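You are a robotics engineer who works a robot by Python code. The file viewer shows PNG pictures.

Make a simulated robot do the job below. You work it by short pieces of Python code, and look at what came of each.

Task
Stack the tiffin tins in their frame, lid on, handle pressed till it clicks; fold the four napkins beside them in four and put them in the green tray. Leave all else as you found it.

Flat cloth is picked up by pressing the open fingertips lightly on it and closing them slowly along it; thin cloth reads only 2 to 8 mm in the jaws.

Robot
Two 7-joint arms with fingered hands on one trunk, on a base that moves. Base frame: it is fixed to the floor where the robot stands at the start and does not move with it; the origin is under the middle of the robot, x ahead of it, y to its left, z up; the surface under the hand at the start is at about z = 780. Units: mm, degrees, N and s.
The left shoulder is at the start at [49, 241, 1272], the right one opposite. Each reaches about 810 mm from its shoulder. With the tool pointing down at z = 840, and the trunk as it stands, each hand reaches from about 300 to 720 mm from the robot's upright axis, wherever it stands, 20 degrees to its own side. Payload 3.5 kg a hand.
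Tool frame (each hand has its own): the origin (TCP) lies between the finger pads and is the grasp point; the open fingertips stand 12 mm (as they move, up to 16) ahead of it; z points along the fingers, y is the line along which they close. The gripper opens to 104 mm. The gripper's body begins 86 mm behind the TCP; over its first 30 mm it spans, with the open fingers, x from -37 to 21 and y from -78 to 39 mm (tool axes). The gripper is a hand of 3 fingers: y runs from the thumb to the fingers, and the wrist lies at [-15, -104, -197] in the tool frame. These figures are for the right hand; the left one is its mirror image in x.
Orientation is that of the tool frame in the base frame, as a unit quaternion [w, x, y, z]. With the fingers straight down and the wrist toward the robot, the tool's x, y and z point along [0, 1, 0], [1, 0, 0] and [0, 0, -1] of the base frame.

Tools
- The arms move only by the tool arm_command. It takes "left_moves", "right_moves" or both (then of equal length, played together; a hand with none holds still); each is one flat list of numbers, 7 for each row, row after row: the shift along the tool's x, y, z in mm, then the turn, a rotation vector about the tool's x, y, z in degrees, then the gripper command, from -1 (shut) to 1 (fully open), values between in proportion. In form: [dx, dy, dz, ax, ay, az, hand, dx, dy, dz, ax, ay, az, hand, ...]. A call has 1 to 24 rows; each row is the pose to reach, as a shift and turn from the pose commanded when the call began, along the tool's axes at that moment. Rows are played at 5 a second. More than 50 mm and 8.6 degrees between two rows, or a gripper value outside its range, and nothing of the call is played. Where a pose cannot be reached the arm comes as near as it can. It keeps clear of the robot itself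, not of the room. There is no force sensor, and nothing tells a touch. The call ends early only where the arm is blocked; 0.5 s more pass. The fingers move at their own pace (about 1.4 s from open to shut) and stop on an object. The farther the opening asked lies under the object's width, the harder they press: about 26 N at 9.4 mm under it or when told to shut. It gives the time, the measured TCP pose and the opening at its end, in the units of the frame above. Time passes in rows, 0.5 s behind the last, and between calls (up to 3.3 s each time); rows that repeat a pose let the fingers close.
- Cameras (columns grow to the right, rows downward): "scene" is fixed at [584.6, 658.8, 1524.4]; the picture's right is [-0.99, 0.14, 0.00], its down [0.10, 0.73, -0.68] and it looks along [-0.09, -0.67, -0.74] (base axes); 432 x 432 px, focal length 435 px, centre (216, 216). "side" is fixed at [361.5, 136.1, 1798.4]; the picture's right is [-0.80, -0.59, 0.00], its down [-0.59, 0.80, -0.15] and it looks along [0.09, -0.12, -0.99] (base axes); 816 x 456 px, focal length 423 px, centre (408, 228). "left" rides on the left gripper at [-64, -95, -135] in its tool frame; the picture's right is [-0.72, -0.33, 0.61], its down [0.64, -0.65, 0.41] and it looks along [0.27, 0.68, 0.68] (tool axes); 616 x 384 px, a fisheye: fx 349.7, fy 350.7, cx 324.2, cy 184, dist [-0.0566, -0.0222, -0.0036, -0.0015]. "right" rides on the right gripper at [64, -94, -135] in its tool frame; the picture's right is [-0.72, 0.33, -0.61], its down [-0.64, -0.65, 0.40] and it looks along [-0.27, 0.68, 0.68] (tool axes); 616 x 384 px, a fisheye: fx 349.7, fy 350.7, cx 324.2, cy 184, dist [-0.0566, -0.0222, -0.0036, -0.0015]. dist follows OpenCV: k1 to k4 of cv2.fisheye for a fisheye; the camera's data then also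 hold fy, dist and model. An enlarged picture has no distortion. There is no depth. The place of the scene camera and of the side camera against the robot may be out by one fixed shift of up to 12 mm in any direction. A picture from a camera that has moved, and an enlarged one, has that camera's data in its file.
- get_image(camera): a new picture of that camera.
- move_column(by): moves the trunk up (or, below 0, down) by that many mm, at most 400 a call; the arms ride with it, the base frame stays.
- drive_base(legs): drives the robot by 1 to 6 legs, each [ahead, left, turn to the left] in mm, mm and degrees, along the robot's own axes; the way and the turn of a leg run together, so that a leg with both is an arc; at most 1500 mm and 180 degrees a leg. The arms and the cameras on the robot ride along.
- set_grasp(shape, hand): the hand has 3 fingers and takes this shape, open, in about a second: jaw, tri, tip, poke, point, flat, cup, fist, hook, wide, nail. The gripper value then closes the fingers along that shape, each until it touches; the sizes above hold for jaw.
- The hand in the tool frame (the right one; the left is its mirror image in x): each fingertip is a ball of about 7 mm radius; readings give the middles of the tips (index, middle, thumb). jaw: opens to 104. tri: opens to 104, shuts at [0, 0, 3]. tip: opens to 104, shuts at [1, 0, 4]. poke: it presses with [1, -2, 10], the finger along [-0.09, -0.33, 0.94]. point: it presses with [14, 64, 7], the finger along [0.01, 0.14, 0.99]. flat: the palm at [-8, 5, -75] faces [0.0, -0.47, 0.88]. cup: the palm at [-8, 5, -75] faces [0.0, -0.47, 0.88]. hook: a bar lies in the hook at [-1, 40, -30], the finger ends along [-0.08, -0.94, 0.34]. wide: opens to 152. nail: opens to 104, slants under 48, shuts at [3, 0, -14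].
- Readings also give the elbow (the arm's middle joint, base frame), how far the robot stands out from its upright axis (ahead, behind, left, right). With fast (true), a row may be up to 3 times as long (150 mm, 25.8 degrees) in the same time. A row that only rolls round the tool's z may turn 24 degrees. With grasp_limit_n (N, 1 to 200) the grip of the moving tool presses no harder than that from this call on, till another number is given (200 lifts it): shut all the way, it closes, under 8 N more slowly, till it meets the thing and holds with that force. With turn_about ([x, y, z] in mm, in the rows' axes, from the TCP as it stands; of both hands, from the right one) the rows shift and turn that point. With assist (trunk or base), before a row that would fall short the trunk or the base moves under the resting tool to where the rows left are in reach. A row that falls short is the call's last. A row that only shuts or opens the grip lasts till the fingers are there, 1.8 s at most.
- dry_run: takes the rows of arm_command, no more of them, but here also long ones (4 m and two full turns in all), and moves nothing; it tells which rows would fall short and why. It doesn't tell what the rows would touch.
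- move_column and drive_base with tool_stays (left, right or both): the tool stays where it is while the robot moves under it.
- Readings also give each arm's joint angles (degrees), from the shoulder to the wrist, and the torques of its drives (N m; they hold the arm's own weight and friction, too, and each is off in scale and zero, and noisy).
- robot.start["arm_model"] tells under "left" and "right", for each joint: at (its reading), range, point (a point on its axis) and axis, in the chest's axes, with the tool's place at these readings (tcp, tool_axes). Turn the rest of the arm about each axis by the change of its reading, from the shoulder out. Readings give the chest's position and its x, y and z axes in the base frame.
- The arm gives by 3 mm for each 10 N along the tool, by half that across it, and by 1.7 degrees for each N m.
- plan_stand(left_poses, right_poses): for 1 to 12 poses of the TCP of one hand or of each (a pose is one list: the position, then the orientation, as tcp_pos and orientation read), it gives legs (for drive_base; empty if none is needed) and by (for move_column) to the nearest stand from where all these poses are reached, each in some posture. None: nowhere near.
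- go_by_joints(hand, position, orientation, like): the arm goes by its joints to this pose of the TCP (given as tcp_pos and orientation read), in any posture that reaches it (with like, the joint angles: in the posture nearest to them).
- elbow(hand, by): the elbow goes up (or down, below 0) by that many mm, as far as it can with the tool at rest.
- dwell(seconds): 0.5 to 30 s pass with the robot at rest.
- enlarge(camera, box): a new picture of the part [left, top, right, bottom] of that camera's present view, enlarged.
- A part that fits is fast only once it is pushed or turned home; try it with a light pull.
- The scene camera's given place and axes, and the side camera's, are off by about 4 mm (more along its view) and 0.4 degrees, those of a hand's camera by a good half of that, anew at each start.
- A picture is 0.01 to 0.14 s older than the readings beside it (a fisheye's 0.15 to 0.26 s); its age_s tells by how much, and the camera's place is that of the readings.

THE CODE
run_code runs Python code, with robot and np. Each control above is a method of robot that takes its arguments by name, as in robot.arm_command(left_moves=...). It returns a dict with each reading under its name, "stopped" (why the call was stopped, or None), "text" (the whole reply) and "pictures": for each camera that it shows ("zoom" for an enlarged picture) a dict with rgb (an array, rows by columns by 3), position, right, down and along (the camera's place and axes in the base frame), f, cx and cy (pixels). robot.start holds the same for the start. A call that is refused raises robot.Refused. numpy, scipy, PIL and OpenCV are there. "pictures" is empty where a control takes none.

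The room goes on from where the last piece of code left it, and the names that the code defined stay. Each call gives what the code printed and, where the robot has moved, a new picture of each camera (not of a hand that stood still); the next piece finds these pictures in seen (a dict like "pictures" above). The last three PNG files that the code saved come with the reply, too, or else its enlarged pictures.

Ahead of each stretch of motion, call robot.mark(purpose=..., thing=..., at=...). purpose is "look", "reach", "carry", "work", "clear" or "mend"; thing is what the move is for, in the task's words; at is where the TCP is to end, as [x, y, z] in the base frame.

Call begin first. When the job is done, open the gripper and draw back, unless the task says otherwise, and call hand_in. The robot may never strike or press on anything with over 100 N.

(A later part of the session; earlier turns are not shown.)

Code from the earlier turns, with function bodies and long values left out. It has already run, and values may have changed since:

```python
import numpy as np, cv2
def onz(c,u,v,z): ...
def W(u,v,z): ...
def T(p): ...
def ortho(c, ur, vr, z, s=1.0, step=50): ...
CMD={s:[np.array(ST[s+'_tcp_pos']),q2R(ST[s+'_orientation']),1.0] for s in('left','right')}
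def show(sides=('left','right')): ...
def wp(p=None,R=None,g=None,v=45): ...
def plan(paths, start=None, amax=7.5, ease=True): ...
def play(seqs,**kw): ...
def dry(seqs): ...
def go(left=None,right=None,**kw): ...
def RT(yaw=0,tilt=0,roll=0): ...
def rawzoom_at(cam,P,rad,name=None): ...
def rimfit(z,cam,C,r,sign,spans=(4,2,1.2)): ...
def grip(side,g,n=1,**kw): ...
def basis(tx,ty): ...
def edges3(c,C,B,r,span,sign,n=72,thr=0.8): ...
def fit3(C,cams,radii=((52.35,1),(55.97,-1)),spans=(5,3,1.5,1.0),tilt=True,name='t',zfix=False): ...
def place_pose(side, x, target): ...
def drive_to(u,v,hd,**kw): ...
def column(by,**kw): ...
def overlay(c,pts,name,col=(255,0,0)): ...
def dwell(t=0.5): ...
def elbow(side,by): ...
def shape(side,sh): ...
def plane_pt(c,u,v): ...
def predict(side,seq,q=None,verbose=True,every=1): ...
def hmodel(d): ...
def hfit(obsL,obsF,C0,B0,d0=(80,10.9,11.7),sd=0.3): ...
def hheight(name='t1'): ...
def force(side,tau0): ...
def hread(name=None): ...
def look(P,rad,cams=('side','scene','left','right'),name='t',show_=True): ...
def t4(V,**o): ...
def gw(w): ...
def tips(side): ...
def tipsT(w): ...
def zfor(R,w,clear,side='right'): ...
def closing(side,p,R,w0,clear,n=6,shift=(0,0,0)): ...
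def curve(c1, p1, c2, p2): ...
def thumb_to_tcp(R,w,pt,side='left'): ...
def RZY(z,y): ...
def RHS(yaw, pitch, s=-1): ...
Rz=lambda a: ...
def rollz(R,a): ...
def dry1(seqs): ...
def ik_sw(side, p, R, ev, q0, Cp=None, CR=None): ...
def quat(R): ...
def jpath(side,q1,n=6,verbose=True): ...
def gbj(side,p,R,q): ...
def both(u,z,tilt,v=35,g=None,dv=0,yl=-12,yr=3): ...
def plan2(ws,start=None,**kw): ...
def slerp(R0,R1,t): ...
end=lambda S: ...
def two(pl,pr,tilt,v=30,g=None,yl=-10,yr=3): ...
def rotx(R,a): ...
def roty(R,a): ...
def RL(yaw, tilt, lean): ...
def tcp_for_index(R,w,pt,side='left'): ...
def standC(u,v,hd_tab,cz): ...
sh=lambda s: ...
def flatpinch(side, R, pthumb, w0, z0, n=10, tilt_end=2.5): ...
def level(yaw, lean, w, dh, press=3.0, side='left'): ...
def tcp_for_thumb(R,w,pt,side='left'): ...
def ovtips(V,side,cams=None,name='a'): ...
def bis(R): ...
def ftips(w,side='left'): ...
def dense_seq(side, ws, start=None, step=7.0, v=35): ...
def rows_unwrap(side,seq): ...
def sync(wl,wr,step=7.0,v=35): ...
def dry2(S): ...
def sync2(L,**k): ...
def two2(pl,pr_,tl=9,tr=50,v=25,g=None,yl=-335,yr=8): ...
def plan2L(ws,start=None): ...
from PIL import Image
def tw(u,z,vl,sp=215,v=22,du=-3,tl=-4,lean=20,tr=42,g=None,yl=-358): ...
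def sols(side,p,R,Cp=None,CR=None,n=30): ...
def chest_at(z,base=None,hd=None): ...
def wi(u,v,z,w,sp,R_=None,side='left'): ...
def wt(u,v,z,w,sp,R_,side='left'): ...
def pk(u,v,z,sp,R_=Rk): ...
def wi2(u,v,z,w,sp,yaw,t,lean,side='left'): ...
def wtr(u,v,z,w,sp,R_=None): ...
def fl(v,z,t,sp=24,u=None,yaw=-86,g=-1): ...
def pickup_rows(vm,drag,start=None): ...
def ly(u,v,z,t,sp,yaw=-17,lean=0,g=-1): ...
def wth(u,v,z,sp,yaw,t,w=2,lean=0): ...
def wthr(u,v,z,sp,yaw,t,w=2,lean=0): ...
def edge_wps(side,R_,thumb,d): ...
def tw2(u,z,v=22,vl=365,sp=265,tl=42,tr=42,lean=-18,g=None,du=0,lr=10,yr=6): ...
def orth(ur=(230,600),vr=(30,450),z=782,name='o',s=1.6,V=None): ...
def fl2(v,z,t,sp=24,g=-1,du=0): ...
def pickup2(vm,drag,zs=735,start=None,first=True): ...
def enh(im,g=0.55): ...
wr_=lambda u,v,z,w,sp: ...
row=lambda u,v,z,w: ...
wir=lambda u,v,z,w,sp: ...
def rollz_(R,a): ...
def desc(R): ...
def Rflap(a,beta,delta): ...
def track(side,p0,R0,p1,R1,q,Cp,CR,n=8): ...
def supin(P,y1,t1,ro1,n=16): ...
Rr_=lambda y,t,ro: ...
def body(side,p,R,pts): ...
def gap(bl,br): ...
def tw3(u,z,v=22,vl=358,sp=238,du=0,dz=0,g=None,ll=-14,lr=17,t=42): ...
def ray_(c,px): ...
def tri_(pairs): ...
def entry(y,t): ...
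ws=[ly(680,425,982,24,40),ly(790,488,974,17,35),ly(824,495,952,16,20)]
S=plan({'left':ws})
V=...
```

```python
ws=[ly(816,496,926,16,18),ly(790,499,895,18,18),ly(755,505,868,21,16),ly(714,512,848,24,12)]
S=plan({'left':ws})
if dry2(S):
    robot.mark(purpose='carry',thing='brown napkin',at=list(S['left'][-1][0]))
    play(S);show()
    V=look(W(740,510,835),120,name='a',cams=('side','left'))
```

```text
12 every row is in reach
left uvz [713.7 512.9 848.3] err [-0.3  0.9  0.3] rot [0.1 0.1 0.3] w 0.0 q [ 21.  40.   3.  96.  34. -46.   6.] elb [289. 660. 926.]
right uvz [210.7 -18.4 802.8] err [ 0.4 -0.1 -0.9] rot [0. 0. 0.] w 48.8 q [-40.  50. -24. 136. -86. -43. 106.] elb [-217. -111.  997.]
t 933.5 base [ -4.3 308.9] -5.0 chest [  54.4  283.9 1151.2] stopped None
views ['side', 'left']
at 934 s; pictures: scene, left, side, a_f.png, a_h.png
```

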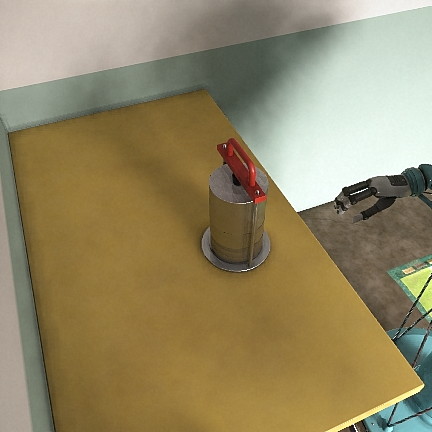

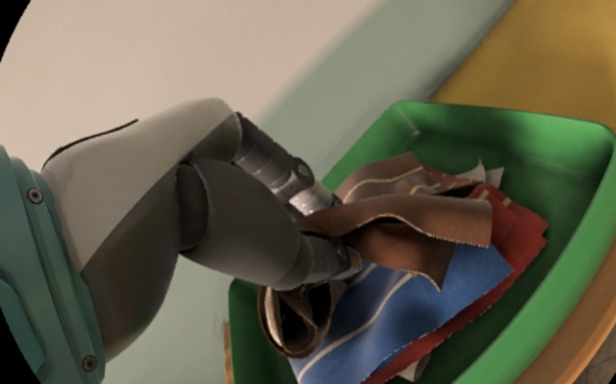

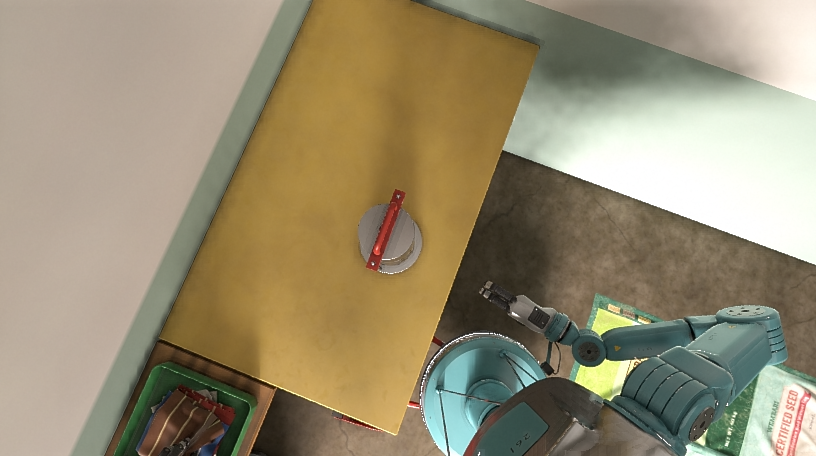

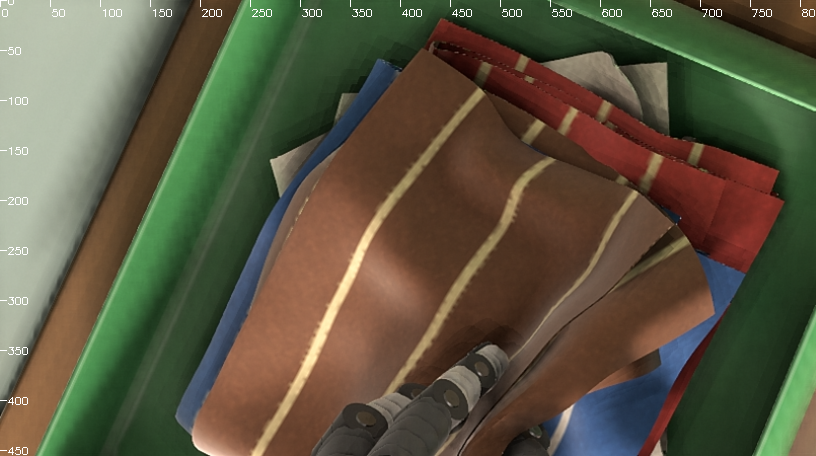

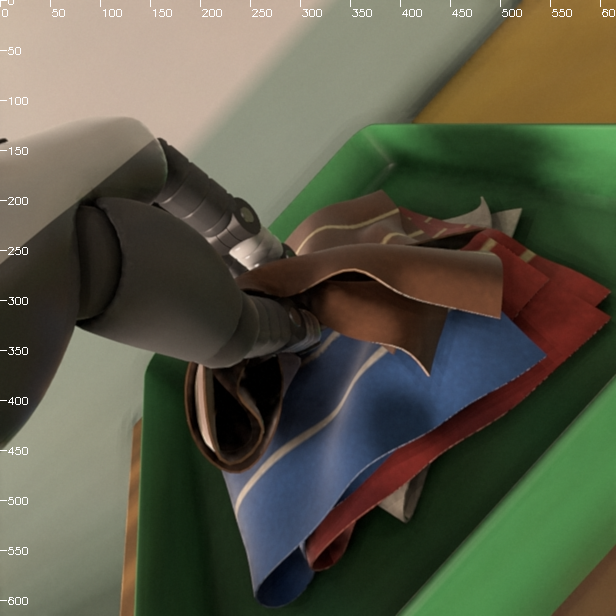

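```python
p0,R0,g0=CMD['left'];print(T(p0+ftips(0)@R0.T).round())
Rq=RL(-13,24,0)
ws=[wt(704,513.5,839,24,7,Rq),wt(687,514,834,66,9,Rq)]
S=plan({'left':ws})
for p,R,g in S['left']:
    w=(g+1)*52;print(T(p+ftips(w)@R.T).round().tolist(),round(w))
if dry2(S):
    robot.mark(purpose='clear',thing='brown napkin',at=list(S['left'][-1][0]))
    play(S);show()
    V=look(W(725,515,835),110,name='a',cams=('side','left'))
```

```text
[[720. 504. 847.]
 [725. 520. 847.]
 [708. 514. 842.]]
[[727.0, 503.0, 849.0], [731.0, 519.0, 849.0], [708.0, 514.0, 841.0]] 7
[[738.0, 499.0, 854.0], [742.0, 516.0, 854.0], [704.0, 514.0, 839.0]] 24
[[746.0, 496.0, 859.0], [750.0, 513.0, 859.0], [698.0, 514.0, 837.0]] 41
[[754.0, 493.0, 863.0], [758.0, 510.0, 864.0], [691.0, 514.0, 835.0]] 58
[[758.0, 491.0, 866.0], [762.0, 508.0, 866.0], [687.0, 514.0, 834.0]] 66
5 every row is in reach
left uvz [722.2 506.3 853.1] err [-0.1  0.4 -0.3] rot [-0.1 -0.2  0.2] w 63.3 q [ 23.  36.   3.  96.  27. -49.  11.] elb [296. 642. 918.]
right uvz [210.7 -18.4 802.8] err [ 0.4 -0.1 -0.9] rot [0. 0. 0.] w 48.8 q [-40.  50. -24. 136. -86. -43. 106.] elb [-217. -111.  997.]
t 935.8 base [ -4.3 308.9] -5.0 chest [  54.5  283.8 1151.1] stopped None
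views ['side', 'left']
at 936 s; pictures: scene, left, side, a_f.png, a_h.png
```

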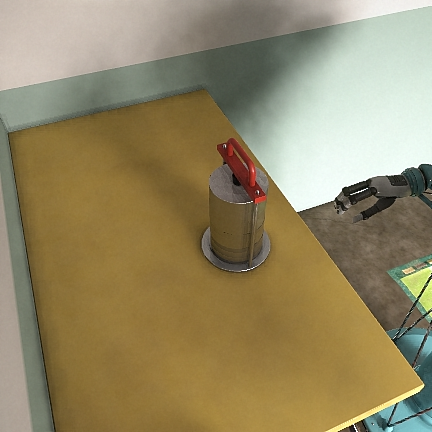

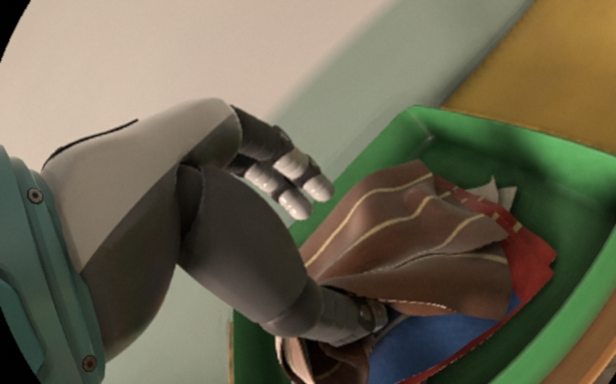

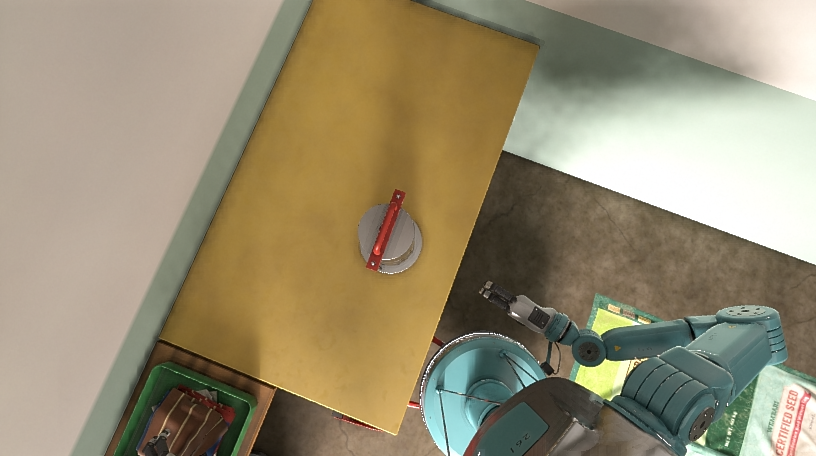

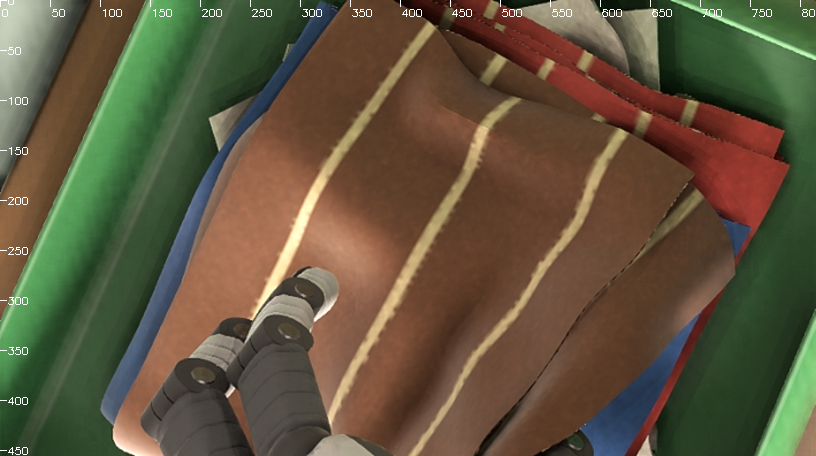

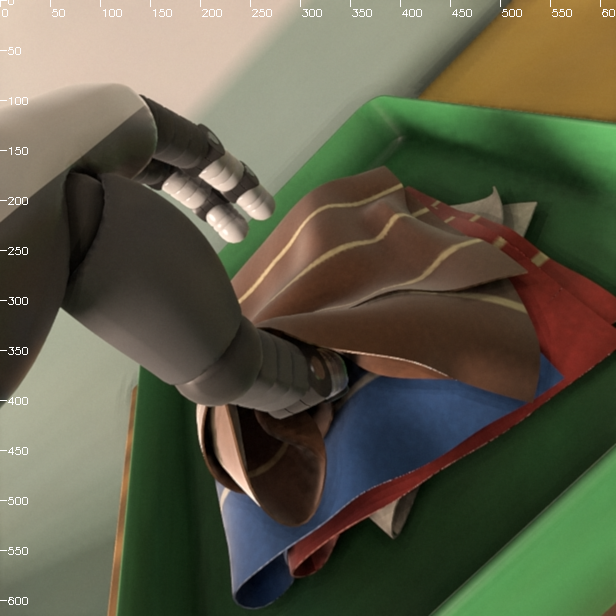

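```python
ws=[wt(681,524,832,75,10,Rq),wt(674,550,829,75,12,Rq),wt(665,578,831,75,12,Rq),wt(653,585,868,70,18,Rq),wt(672,556,935,66,28,Rq)]
S=plan({'left':ws})
if dry2(S):
    robot.mark(purpose='clear',thing='brown napkin',at=list(S['left'][-1][0]))
    play(S);show()
    V=look(W(745,515,825),130,name='a',cams=('side','left'))
```

```text
12 every row is in reach
left uvz [707.1 548.1 954.6] err [-0.2  0.2  0.2] rot [-0.2 -0.2  0.3] w 65.8 q [ 24.  50.   9. 105.  39. -60.  14.] elb [306. 695. 968.]
right uvz [210.7 -18.4 802.8] err [ 0.4 -0.1 -0.9] rot [0. 0. 0.] w 48.8 q [-40.  50. -24. 136. -86. -43. 106.] elb [-217. -111.  997.]
t 938.8 base [ -4.3 308.9] -5.0 chest [  54.5  283.8 1151.1] stopped None
views ['side', 'left']
at 939 s; pictures: scene, left, side, a_f.png, a_h.png
```

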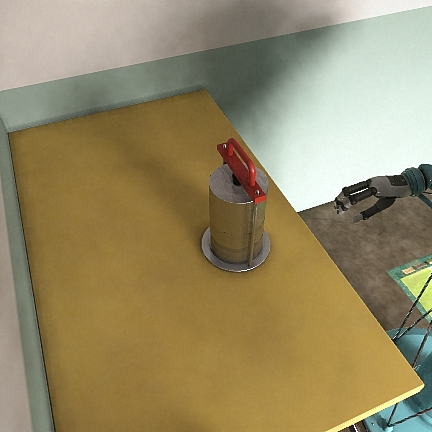

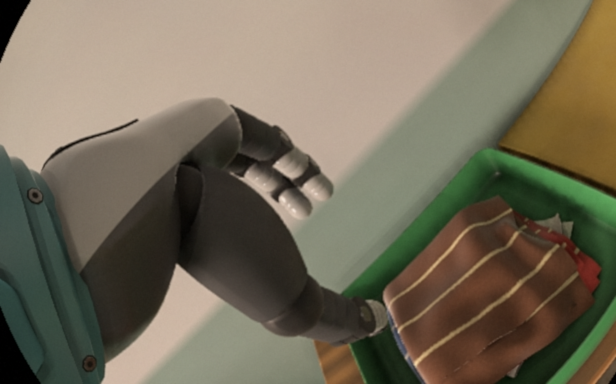

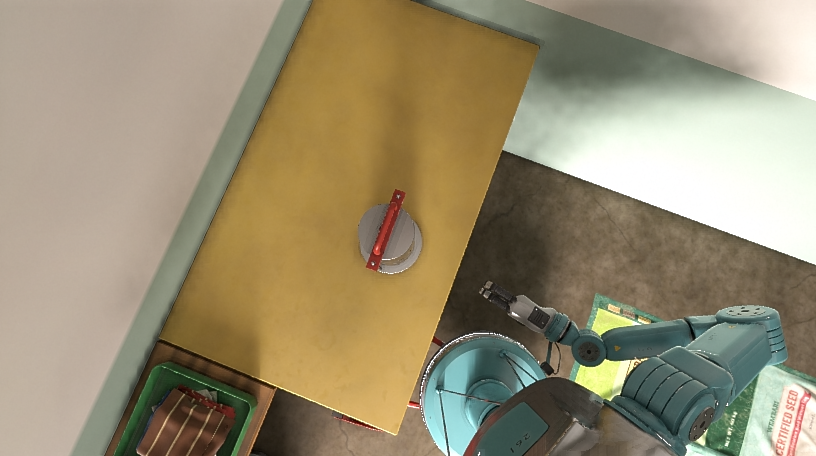

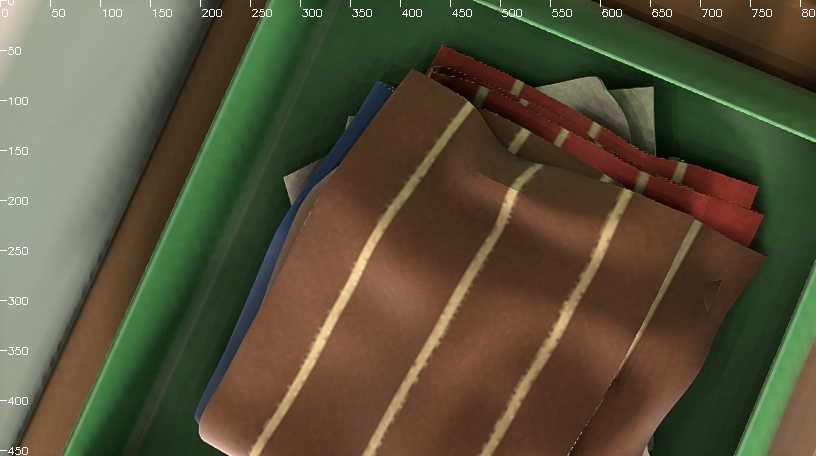

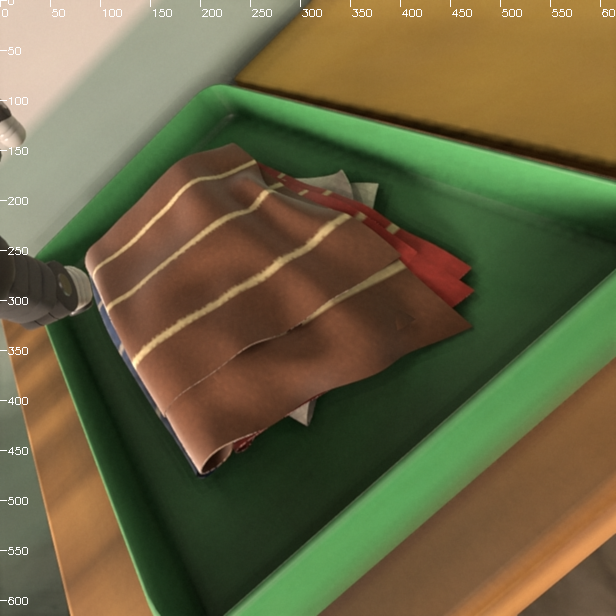

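```python
ws=[wp(W(610,490,955),RL(-14,36,0),gw(80),40),wp(W(490,400,915),RL(-16,52,0),1,40)]
S=plan({'left':ws})
if dry2(S):
    robot.mark(purpose='clear',thing='brown napkin',at=list(S['left'][-1][0]))
    play(S);show()
    V=look(W(735,505,815),120,name='a',cams=('side','left'))
    o=ortho(V['side'],(620,880),(380,640),815,3);Image.fromarray(o).save('o.png')
```

```text
8 left hand would fall short: row 6, 7, 8 (row 6: joint 4 at its end (1 is at the shoulder); short by 20.0 mm and 2.0 degrees; another posture of the arm reaches the last pose; with assist the robot looks for a place from which the rows are in reach)
at 939 s; pictures: scene, side
```

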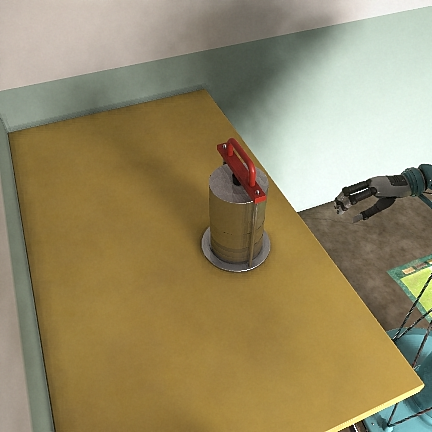

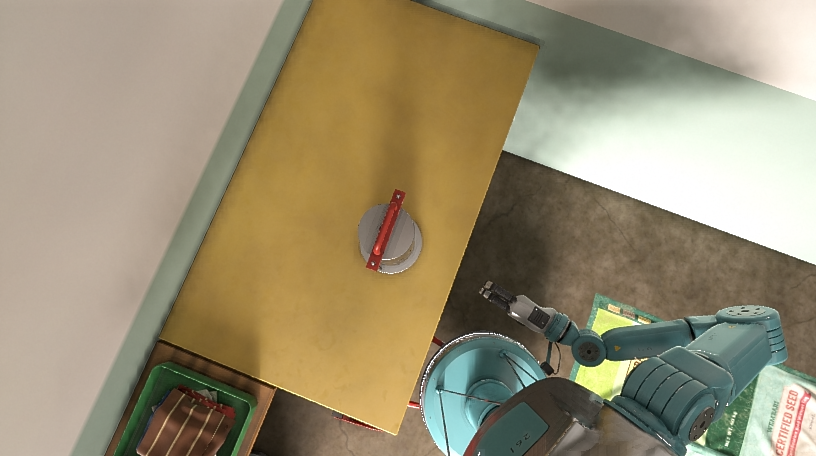

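```python
for e in[(520,450,915),(535,460,910),(550,470,910)]:
    ws=[(wp(W(625,505,952),RL(-14,36,0),gw(80),40),wp(CMD['right'][0],CMD['right'][1],gw(75),40)),(wp(W(*e),RL(-16,52,0),1,40),wp(CMD['right'][0],CMD['right'][1],1,40))]
    S=plan2(ws)
    if dry2(S):
        robot.mark(purpose='clear',thing='brown napkin',at=list(S['left'][-1][0]))
        play(S);show()
        V=look(W(735,505,815),120,name='a',cams=('side','left'))
        o=ortho(V['side'],(620,880),(380,640),815,3);Image.fromarray(o).save('o.png')
        break
```

```text
7 every row is in reach
left uvz [519.5 449.4 915. ] err [-0.5 -0.6 -0. ] rot [ 0.4 -0.2  0.4] w 97.5 q [-22.  12.  14. 141.   3. -22.  14.] elb [ 56. 613. 884.]
right uvz [210.7 -18.4 802.8] err [ 0.4 -0.1 -0.9] rot [0. 0. 0.] w 96.9 q [-40.  50. -24. 136. -86. -43. 106.] elb [-217. -111.  997.]
t 940.6 base [ -4.2 308.9] -5.0 chest [  54.6  283.8 1151.1] stopped None
views ['side', 'left']
at 943 s; pictures: scene, right, left, side, a_f.png, a_h.png, o.png
```

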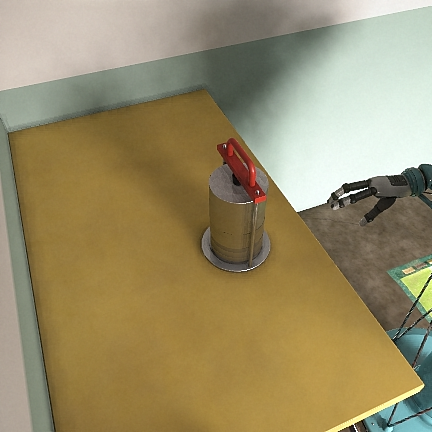

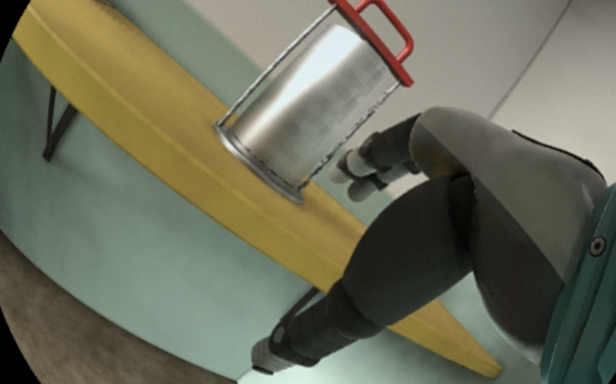

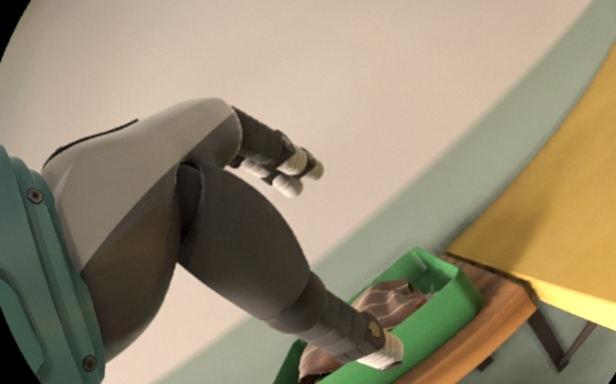

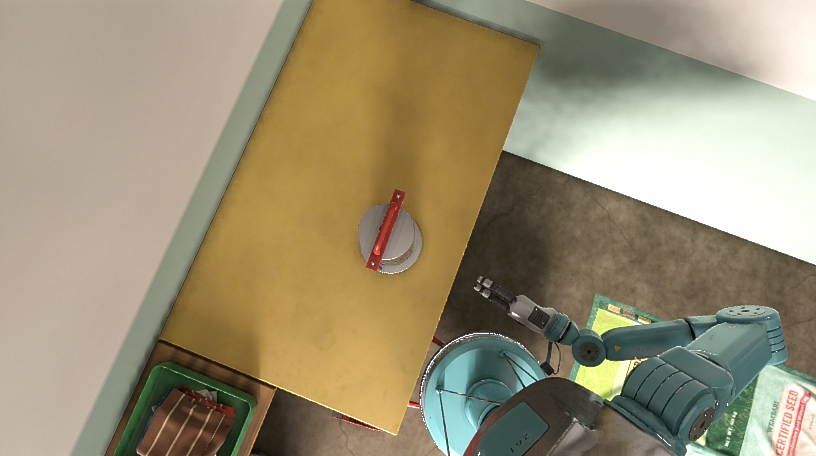

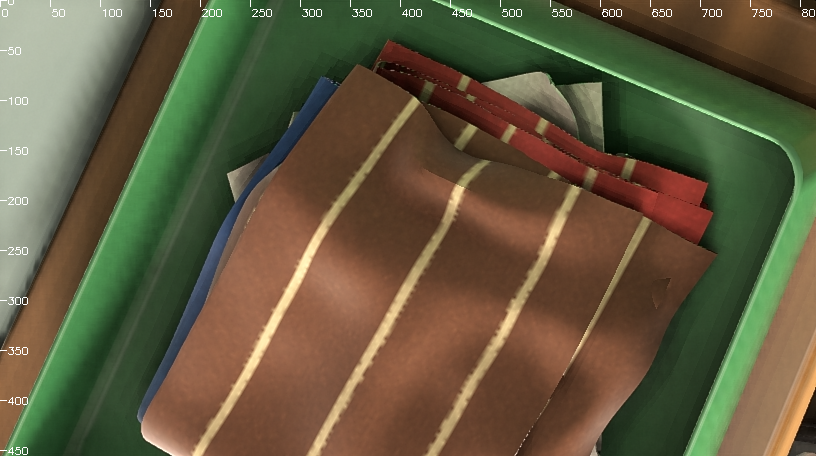

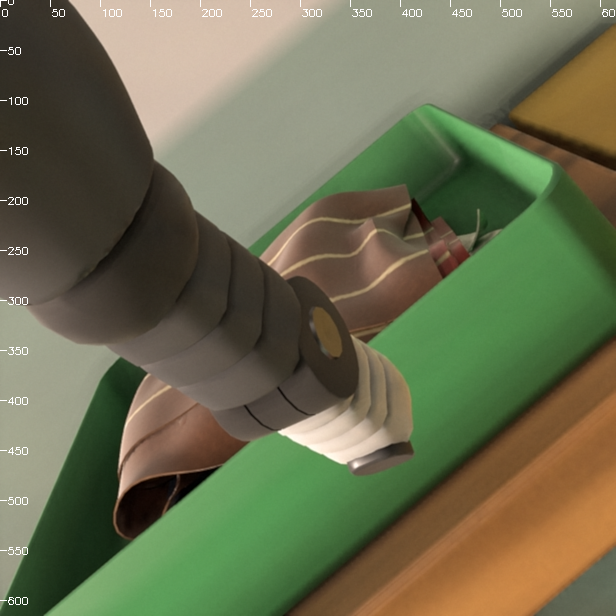

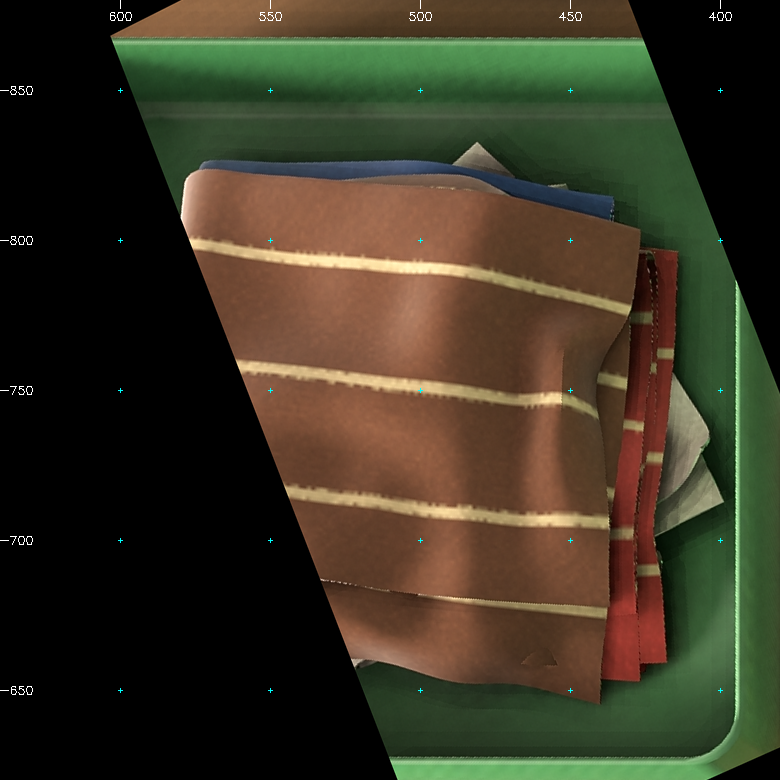

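```python
Va=look(W(800,470,820),55,name='a',cams=('side','left'))
print(hread('h'))
```

```text
views ['side', 'left']
371
at 949 s; pictures: a_f.png, a_h.png, h.png
```

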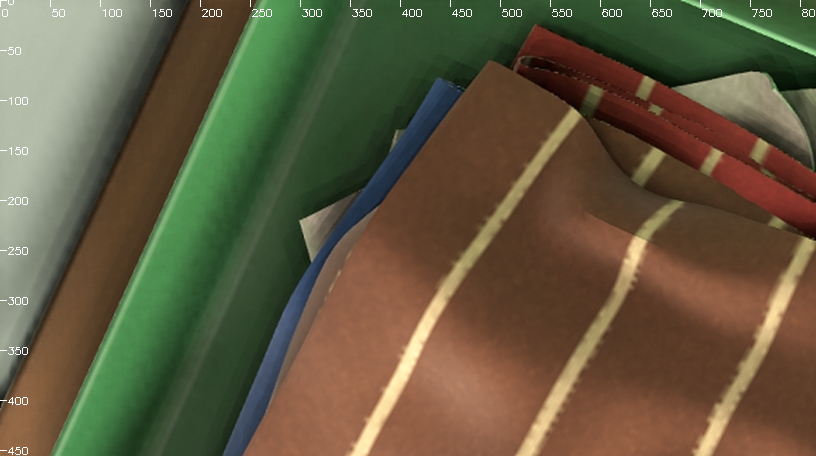

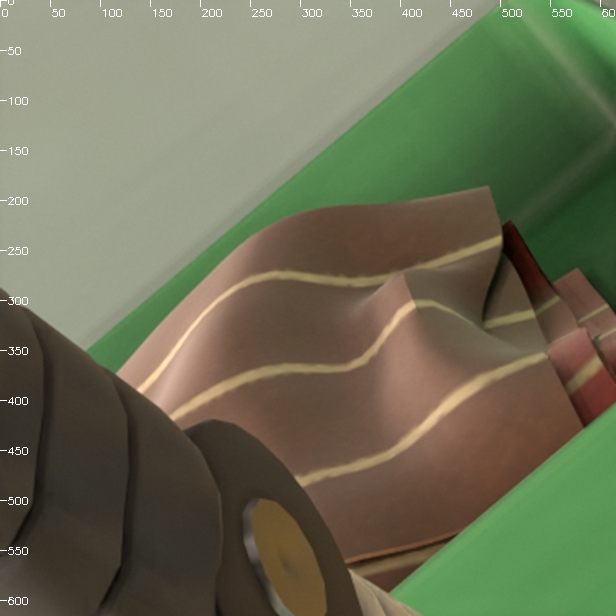

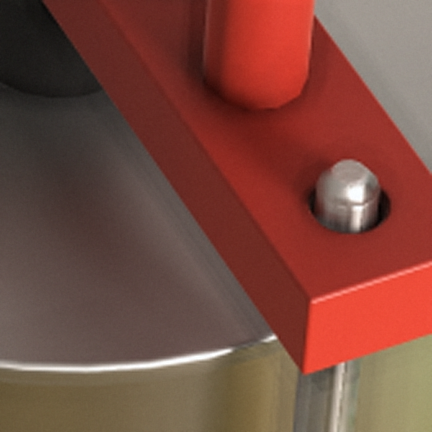

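```python
print('stripe1');curve(Va['left'],[(498,241),(450,257),(400,274),(350,282),(300,277),(270,273),(230,291),(190,330),(145,385)],Va['side'],[(577,112),(520,185),(470,252),(440,295),(410,350),(380,408),(358,455)])
print('stripe2');curve(Va['left'],[(415,303),(385,335),(350,366),(300,368),(250,375),(180,412)],Va['side'],[(675,203),(640,240),(610,310),(570,378),(528,455)])
print('stripe3');curve(Va['left'],[(545,357),(480,382),(440,415),(390,456),(300,481)],Va['side'],[(808,240),(770,320),(735,395),(705,455)])
```

```text
stripe1
(498, 241) [779.1 433.1 808.1] 0.1
(450, 257) [780.7 441.9 811. ] 0.0
(400, 274) [782.4 451.3 814. ] 0.0
(350, 282) [783.3 459.7 818.6] 0.0
(300, 277) [783.  466.3 825.3] 0.0
(270, 273) [782.6 470.3 829.5] 0.1
(230, 291) [783.6 478.5 831.6] 0.1
(190, 330) [785.  489.3 830.5] 0.1
(145, 385) [787.1 502.9 827.6] 0.0
stripe2
(415, 303) [745.8 451.  817.8] 0.0
(385, 335) [746.6 458.6 816.7] 0.0
(350, 366) [746.6 466.8 816.6] 0.1
(300, 368) [745.2 473.5 822. ] 0.0
(250, 375) [744.9 481.  826.6] 0.1
(180, 412) [745.5 494.5 829.2] 0.0
stripe3
(545, 357) [708.  439.6 809.1] 0.5
(480, 382) [707.5 449.3 812.3] 0.1
(440, 415) [707.9 457.5 812.3] 0.0
(390, 456) [708.2 467.5 812.3] 0.1
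(300, 481) [706.9 480.9 818.6] 0.1
at 949 s; pictures: none, as the robot has not moved
```

```python
a=robot.start['pictures']['side']['rgb'];b=robot.get_image(camera='side')['pictures']['side']['rgb']
Image.fromarray(np.vstack([a,b])).resize((1224,1368)).save('cmp.png')
Vt=look(W(475,-53,910),170,name='t',cams=('scene','right'))
```

```text
views ['scene', 'right']
at 954 s; pictures: cmp.png, t_f.png, t_h.png
```

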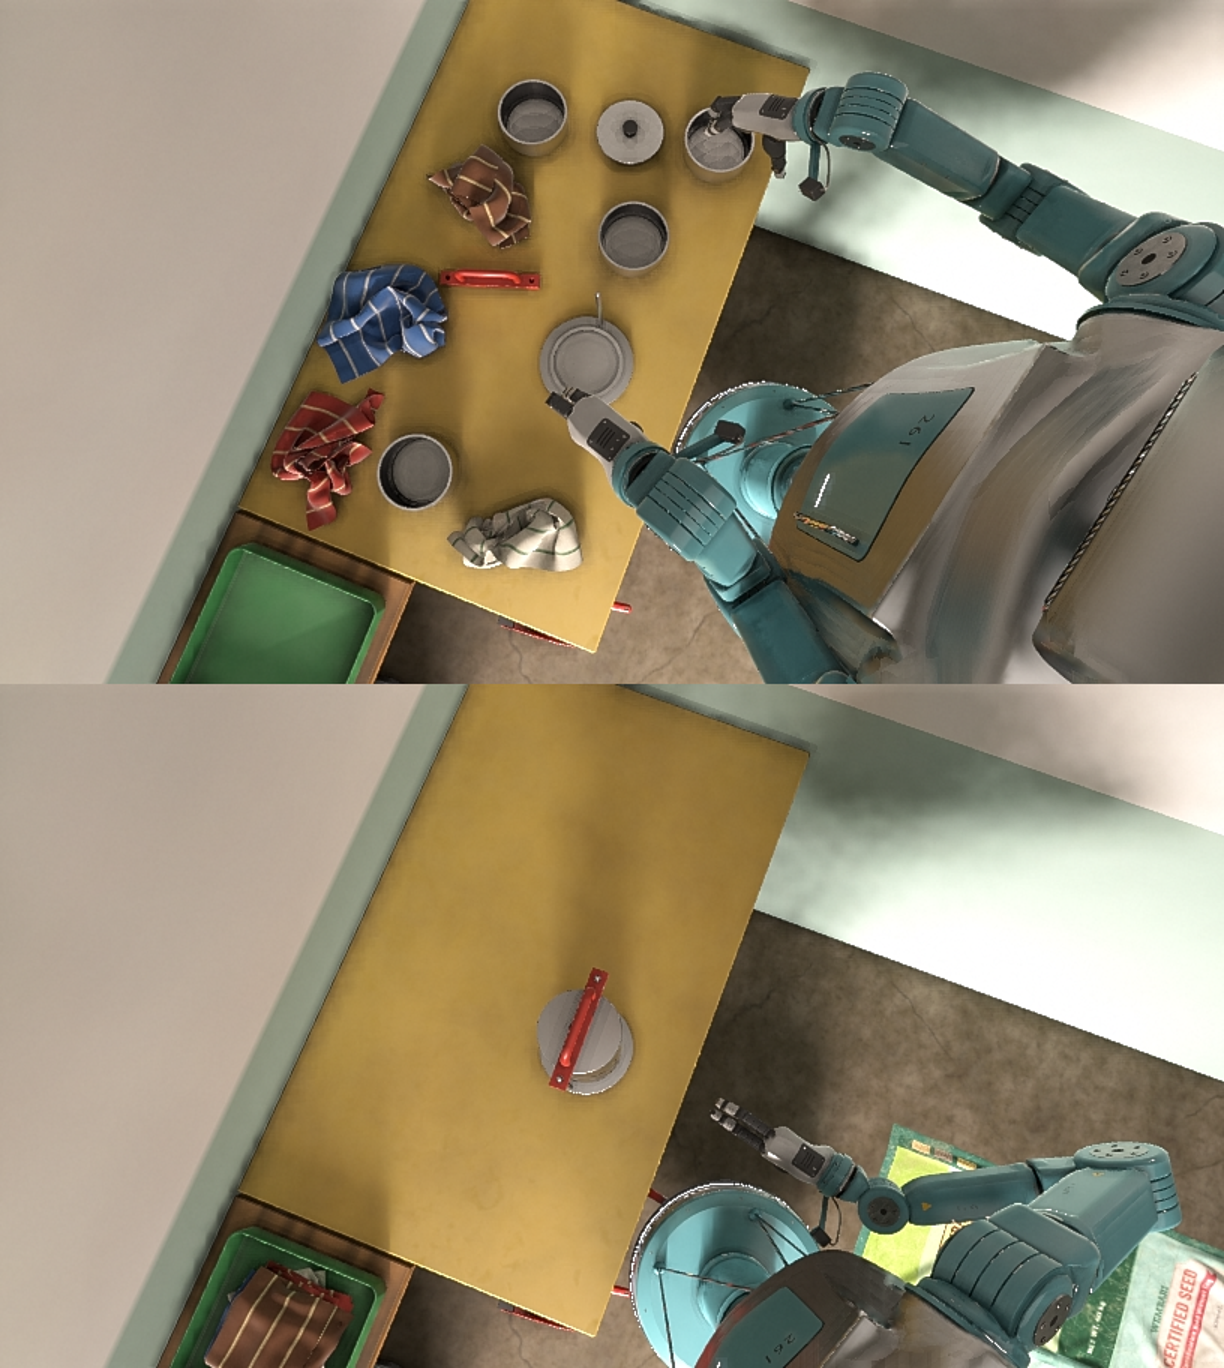

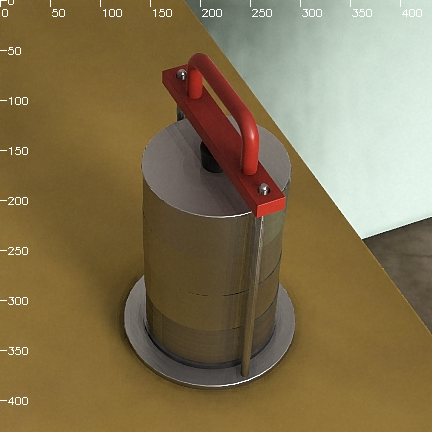

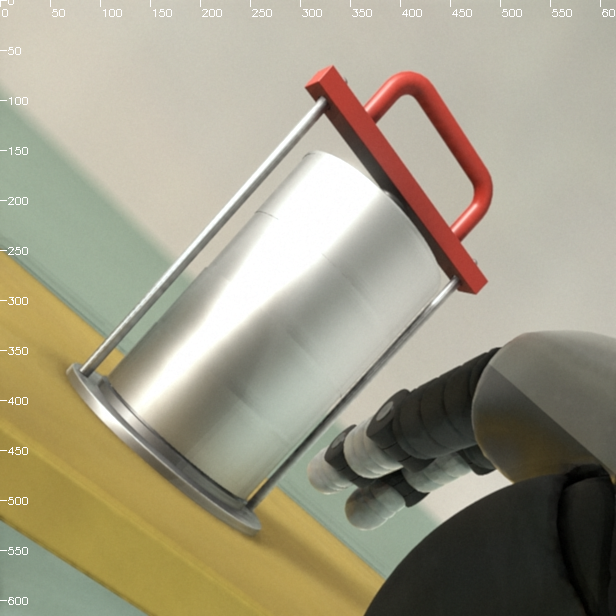

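Request:
hand_in()

```text
Handed in.
```

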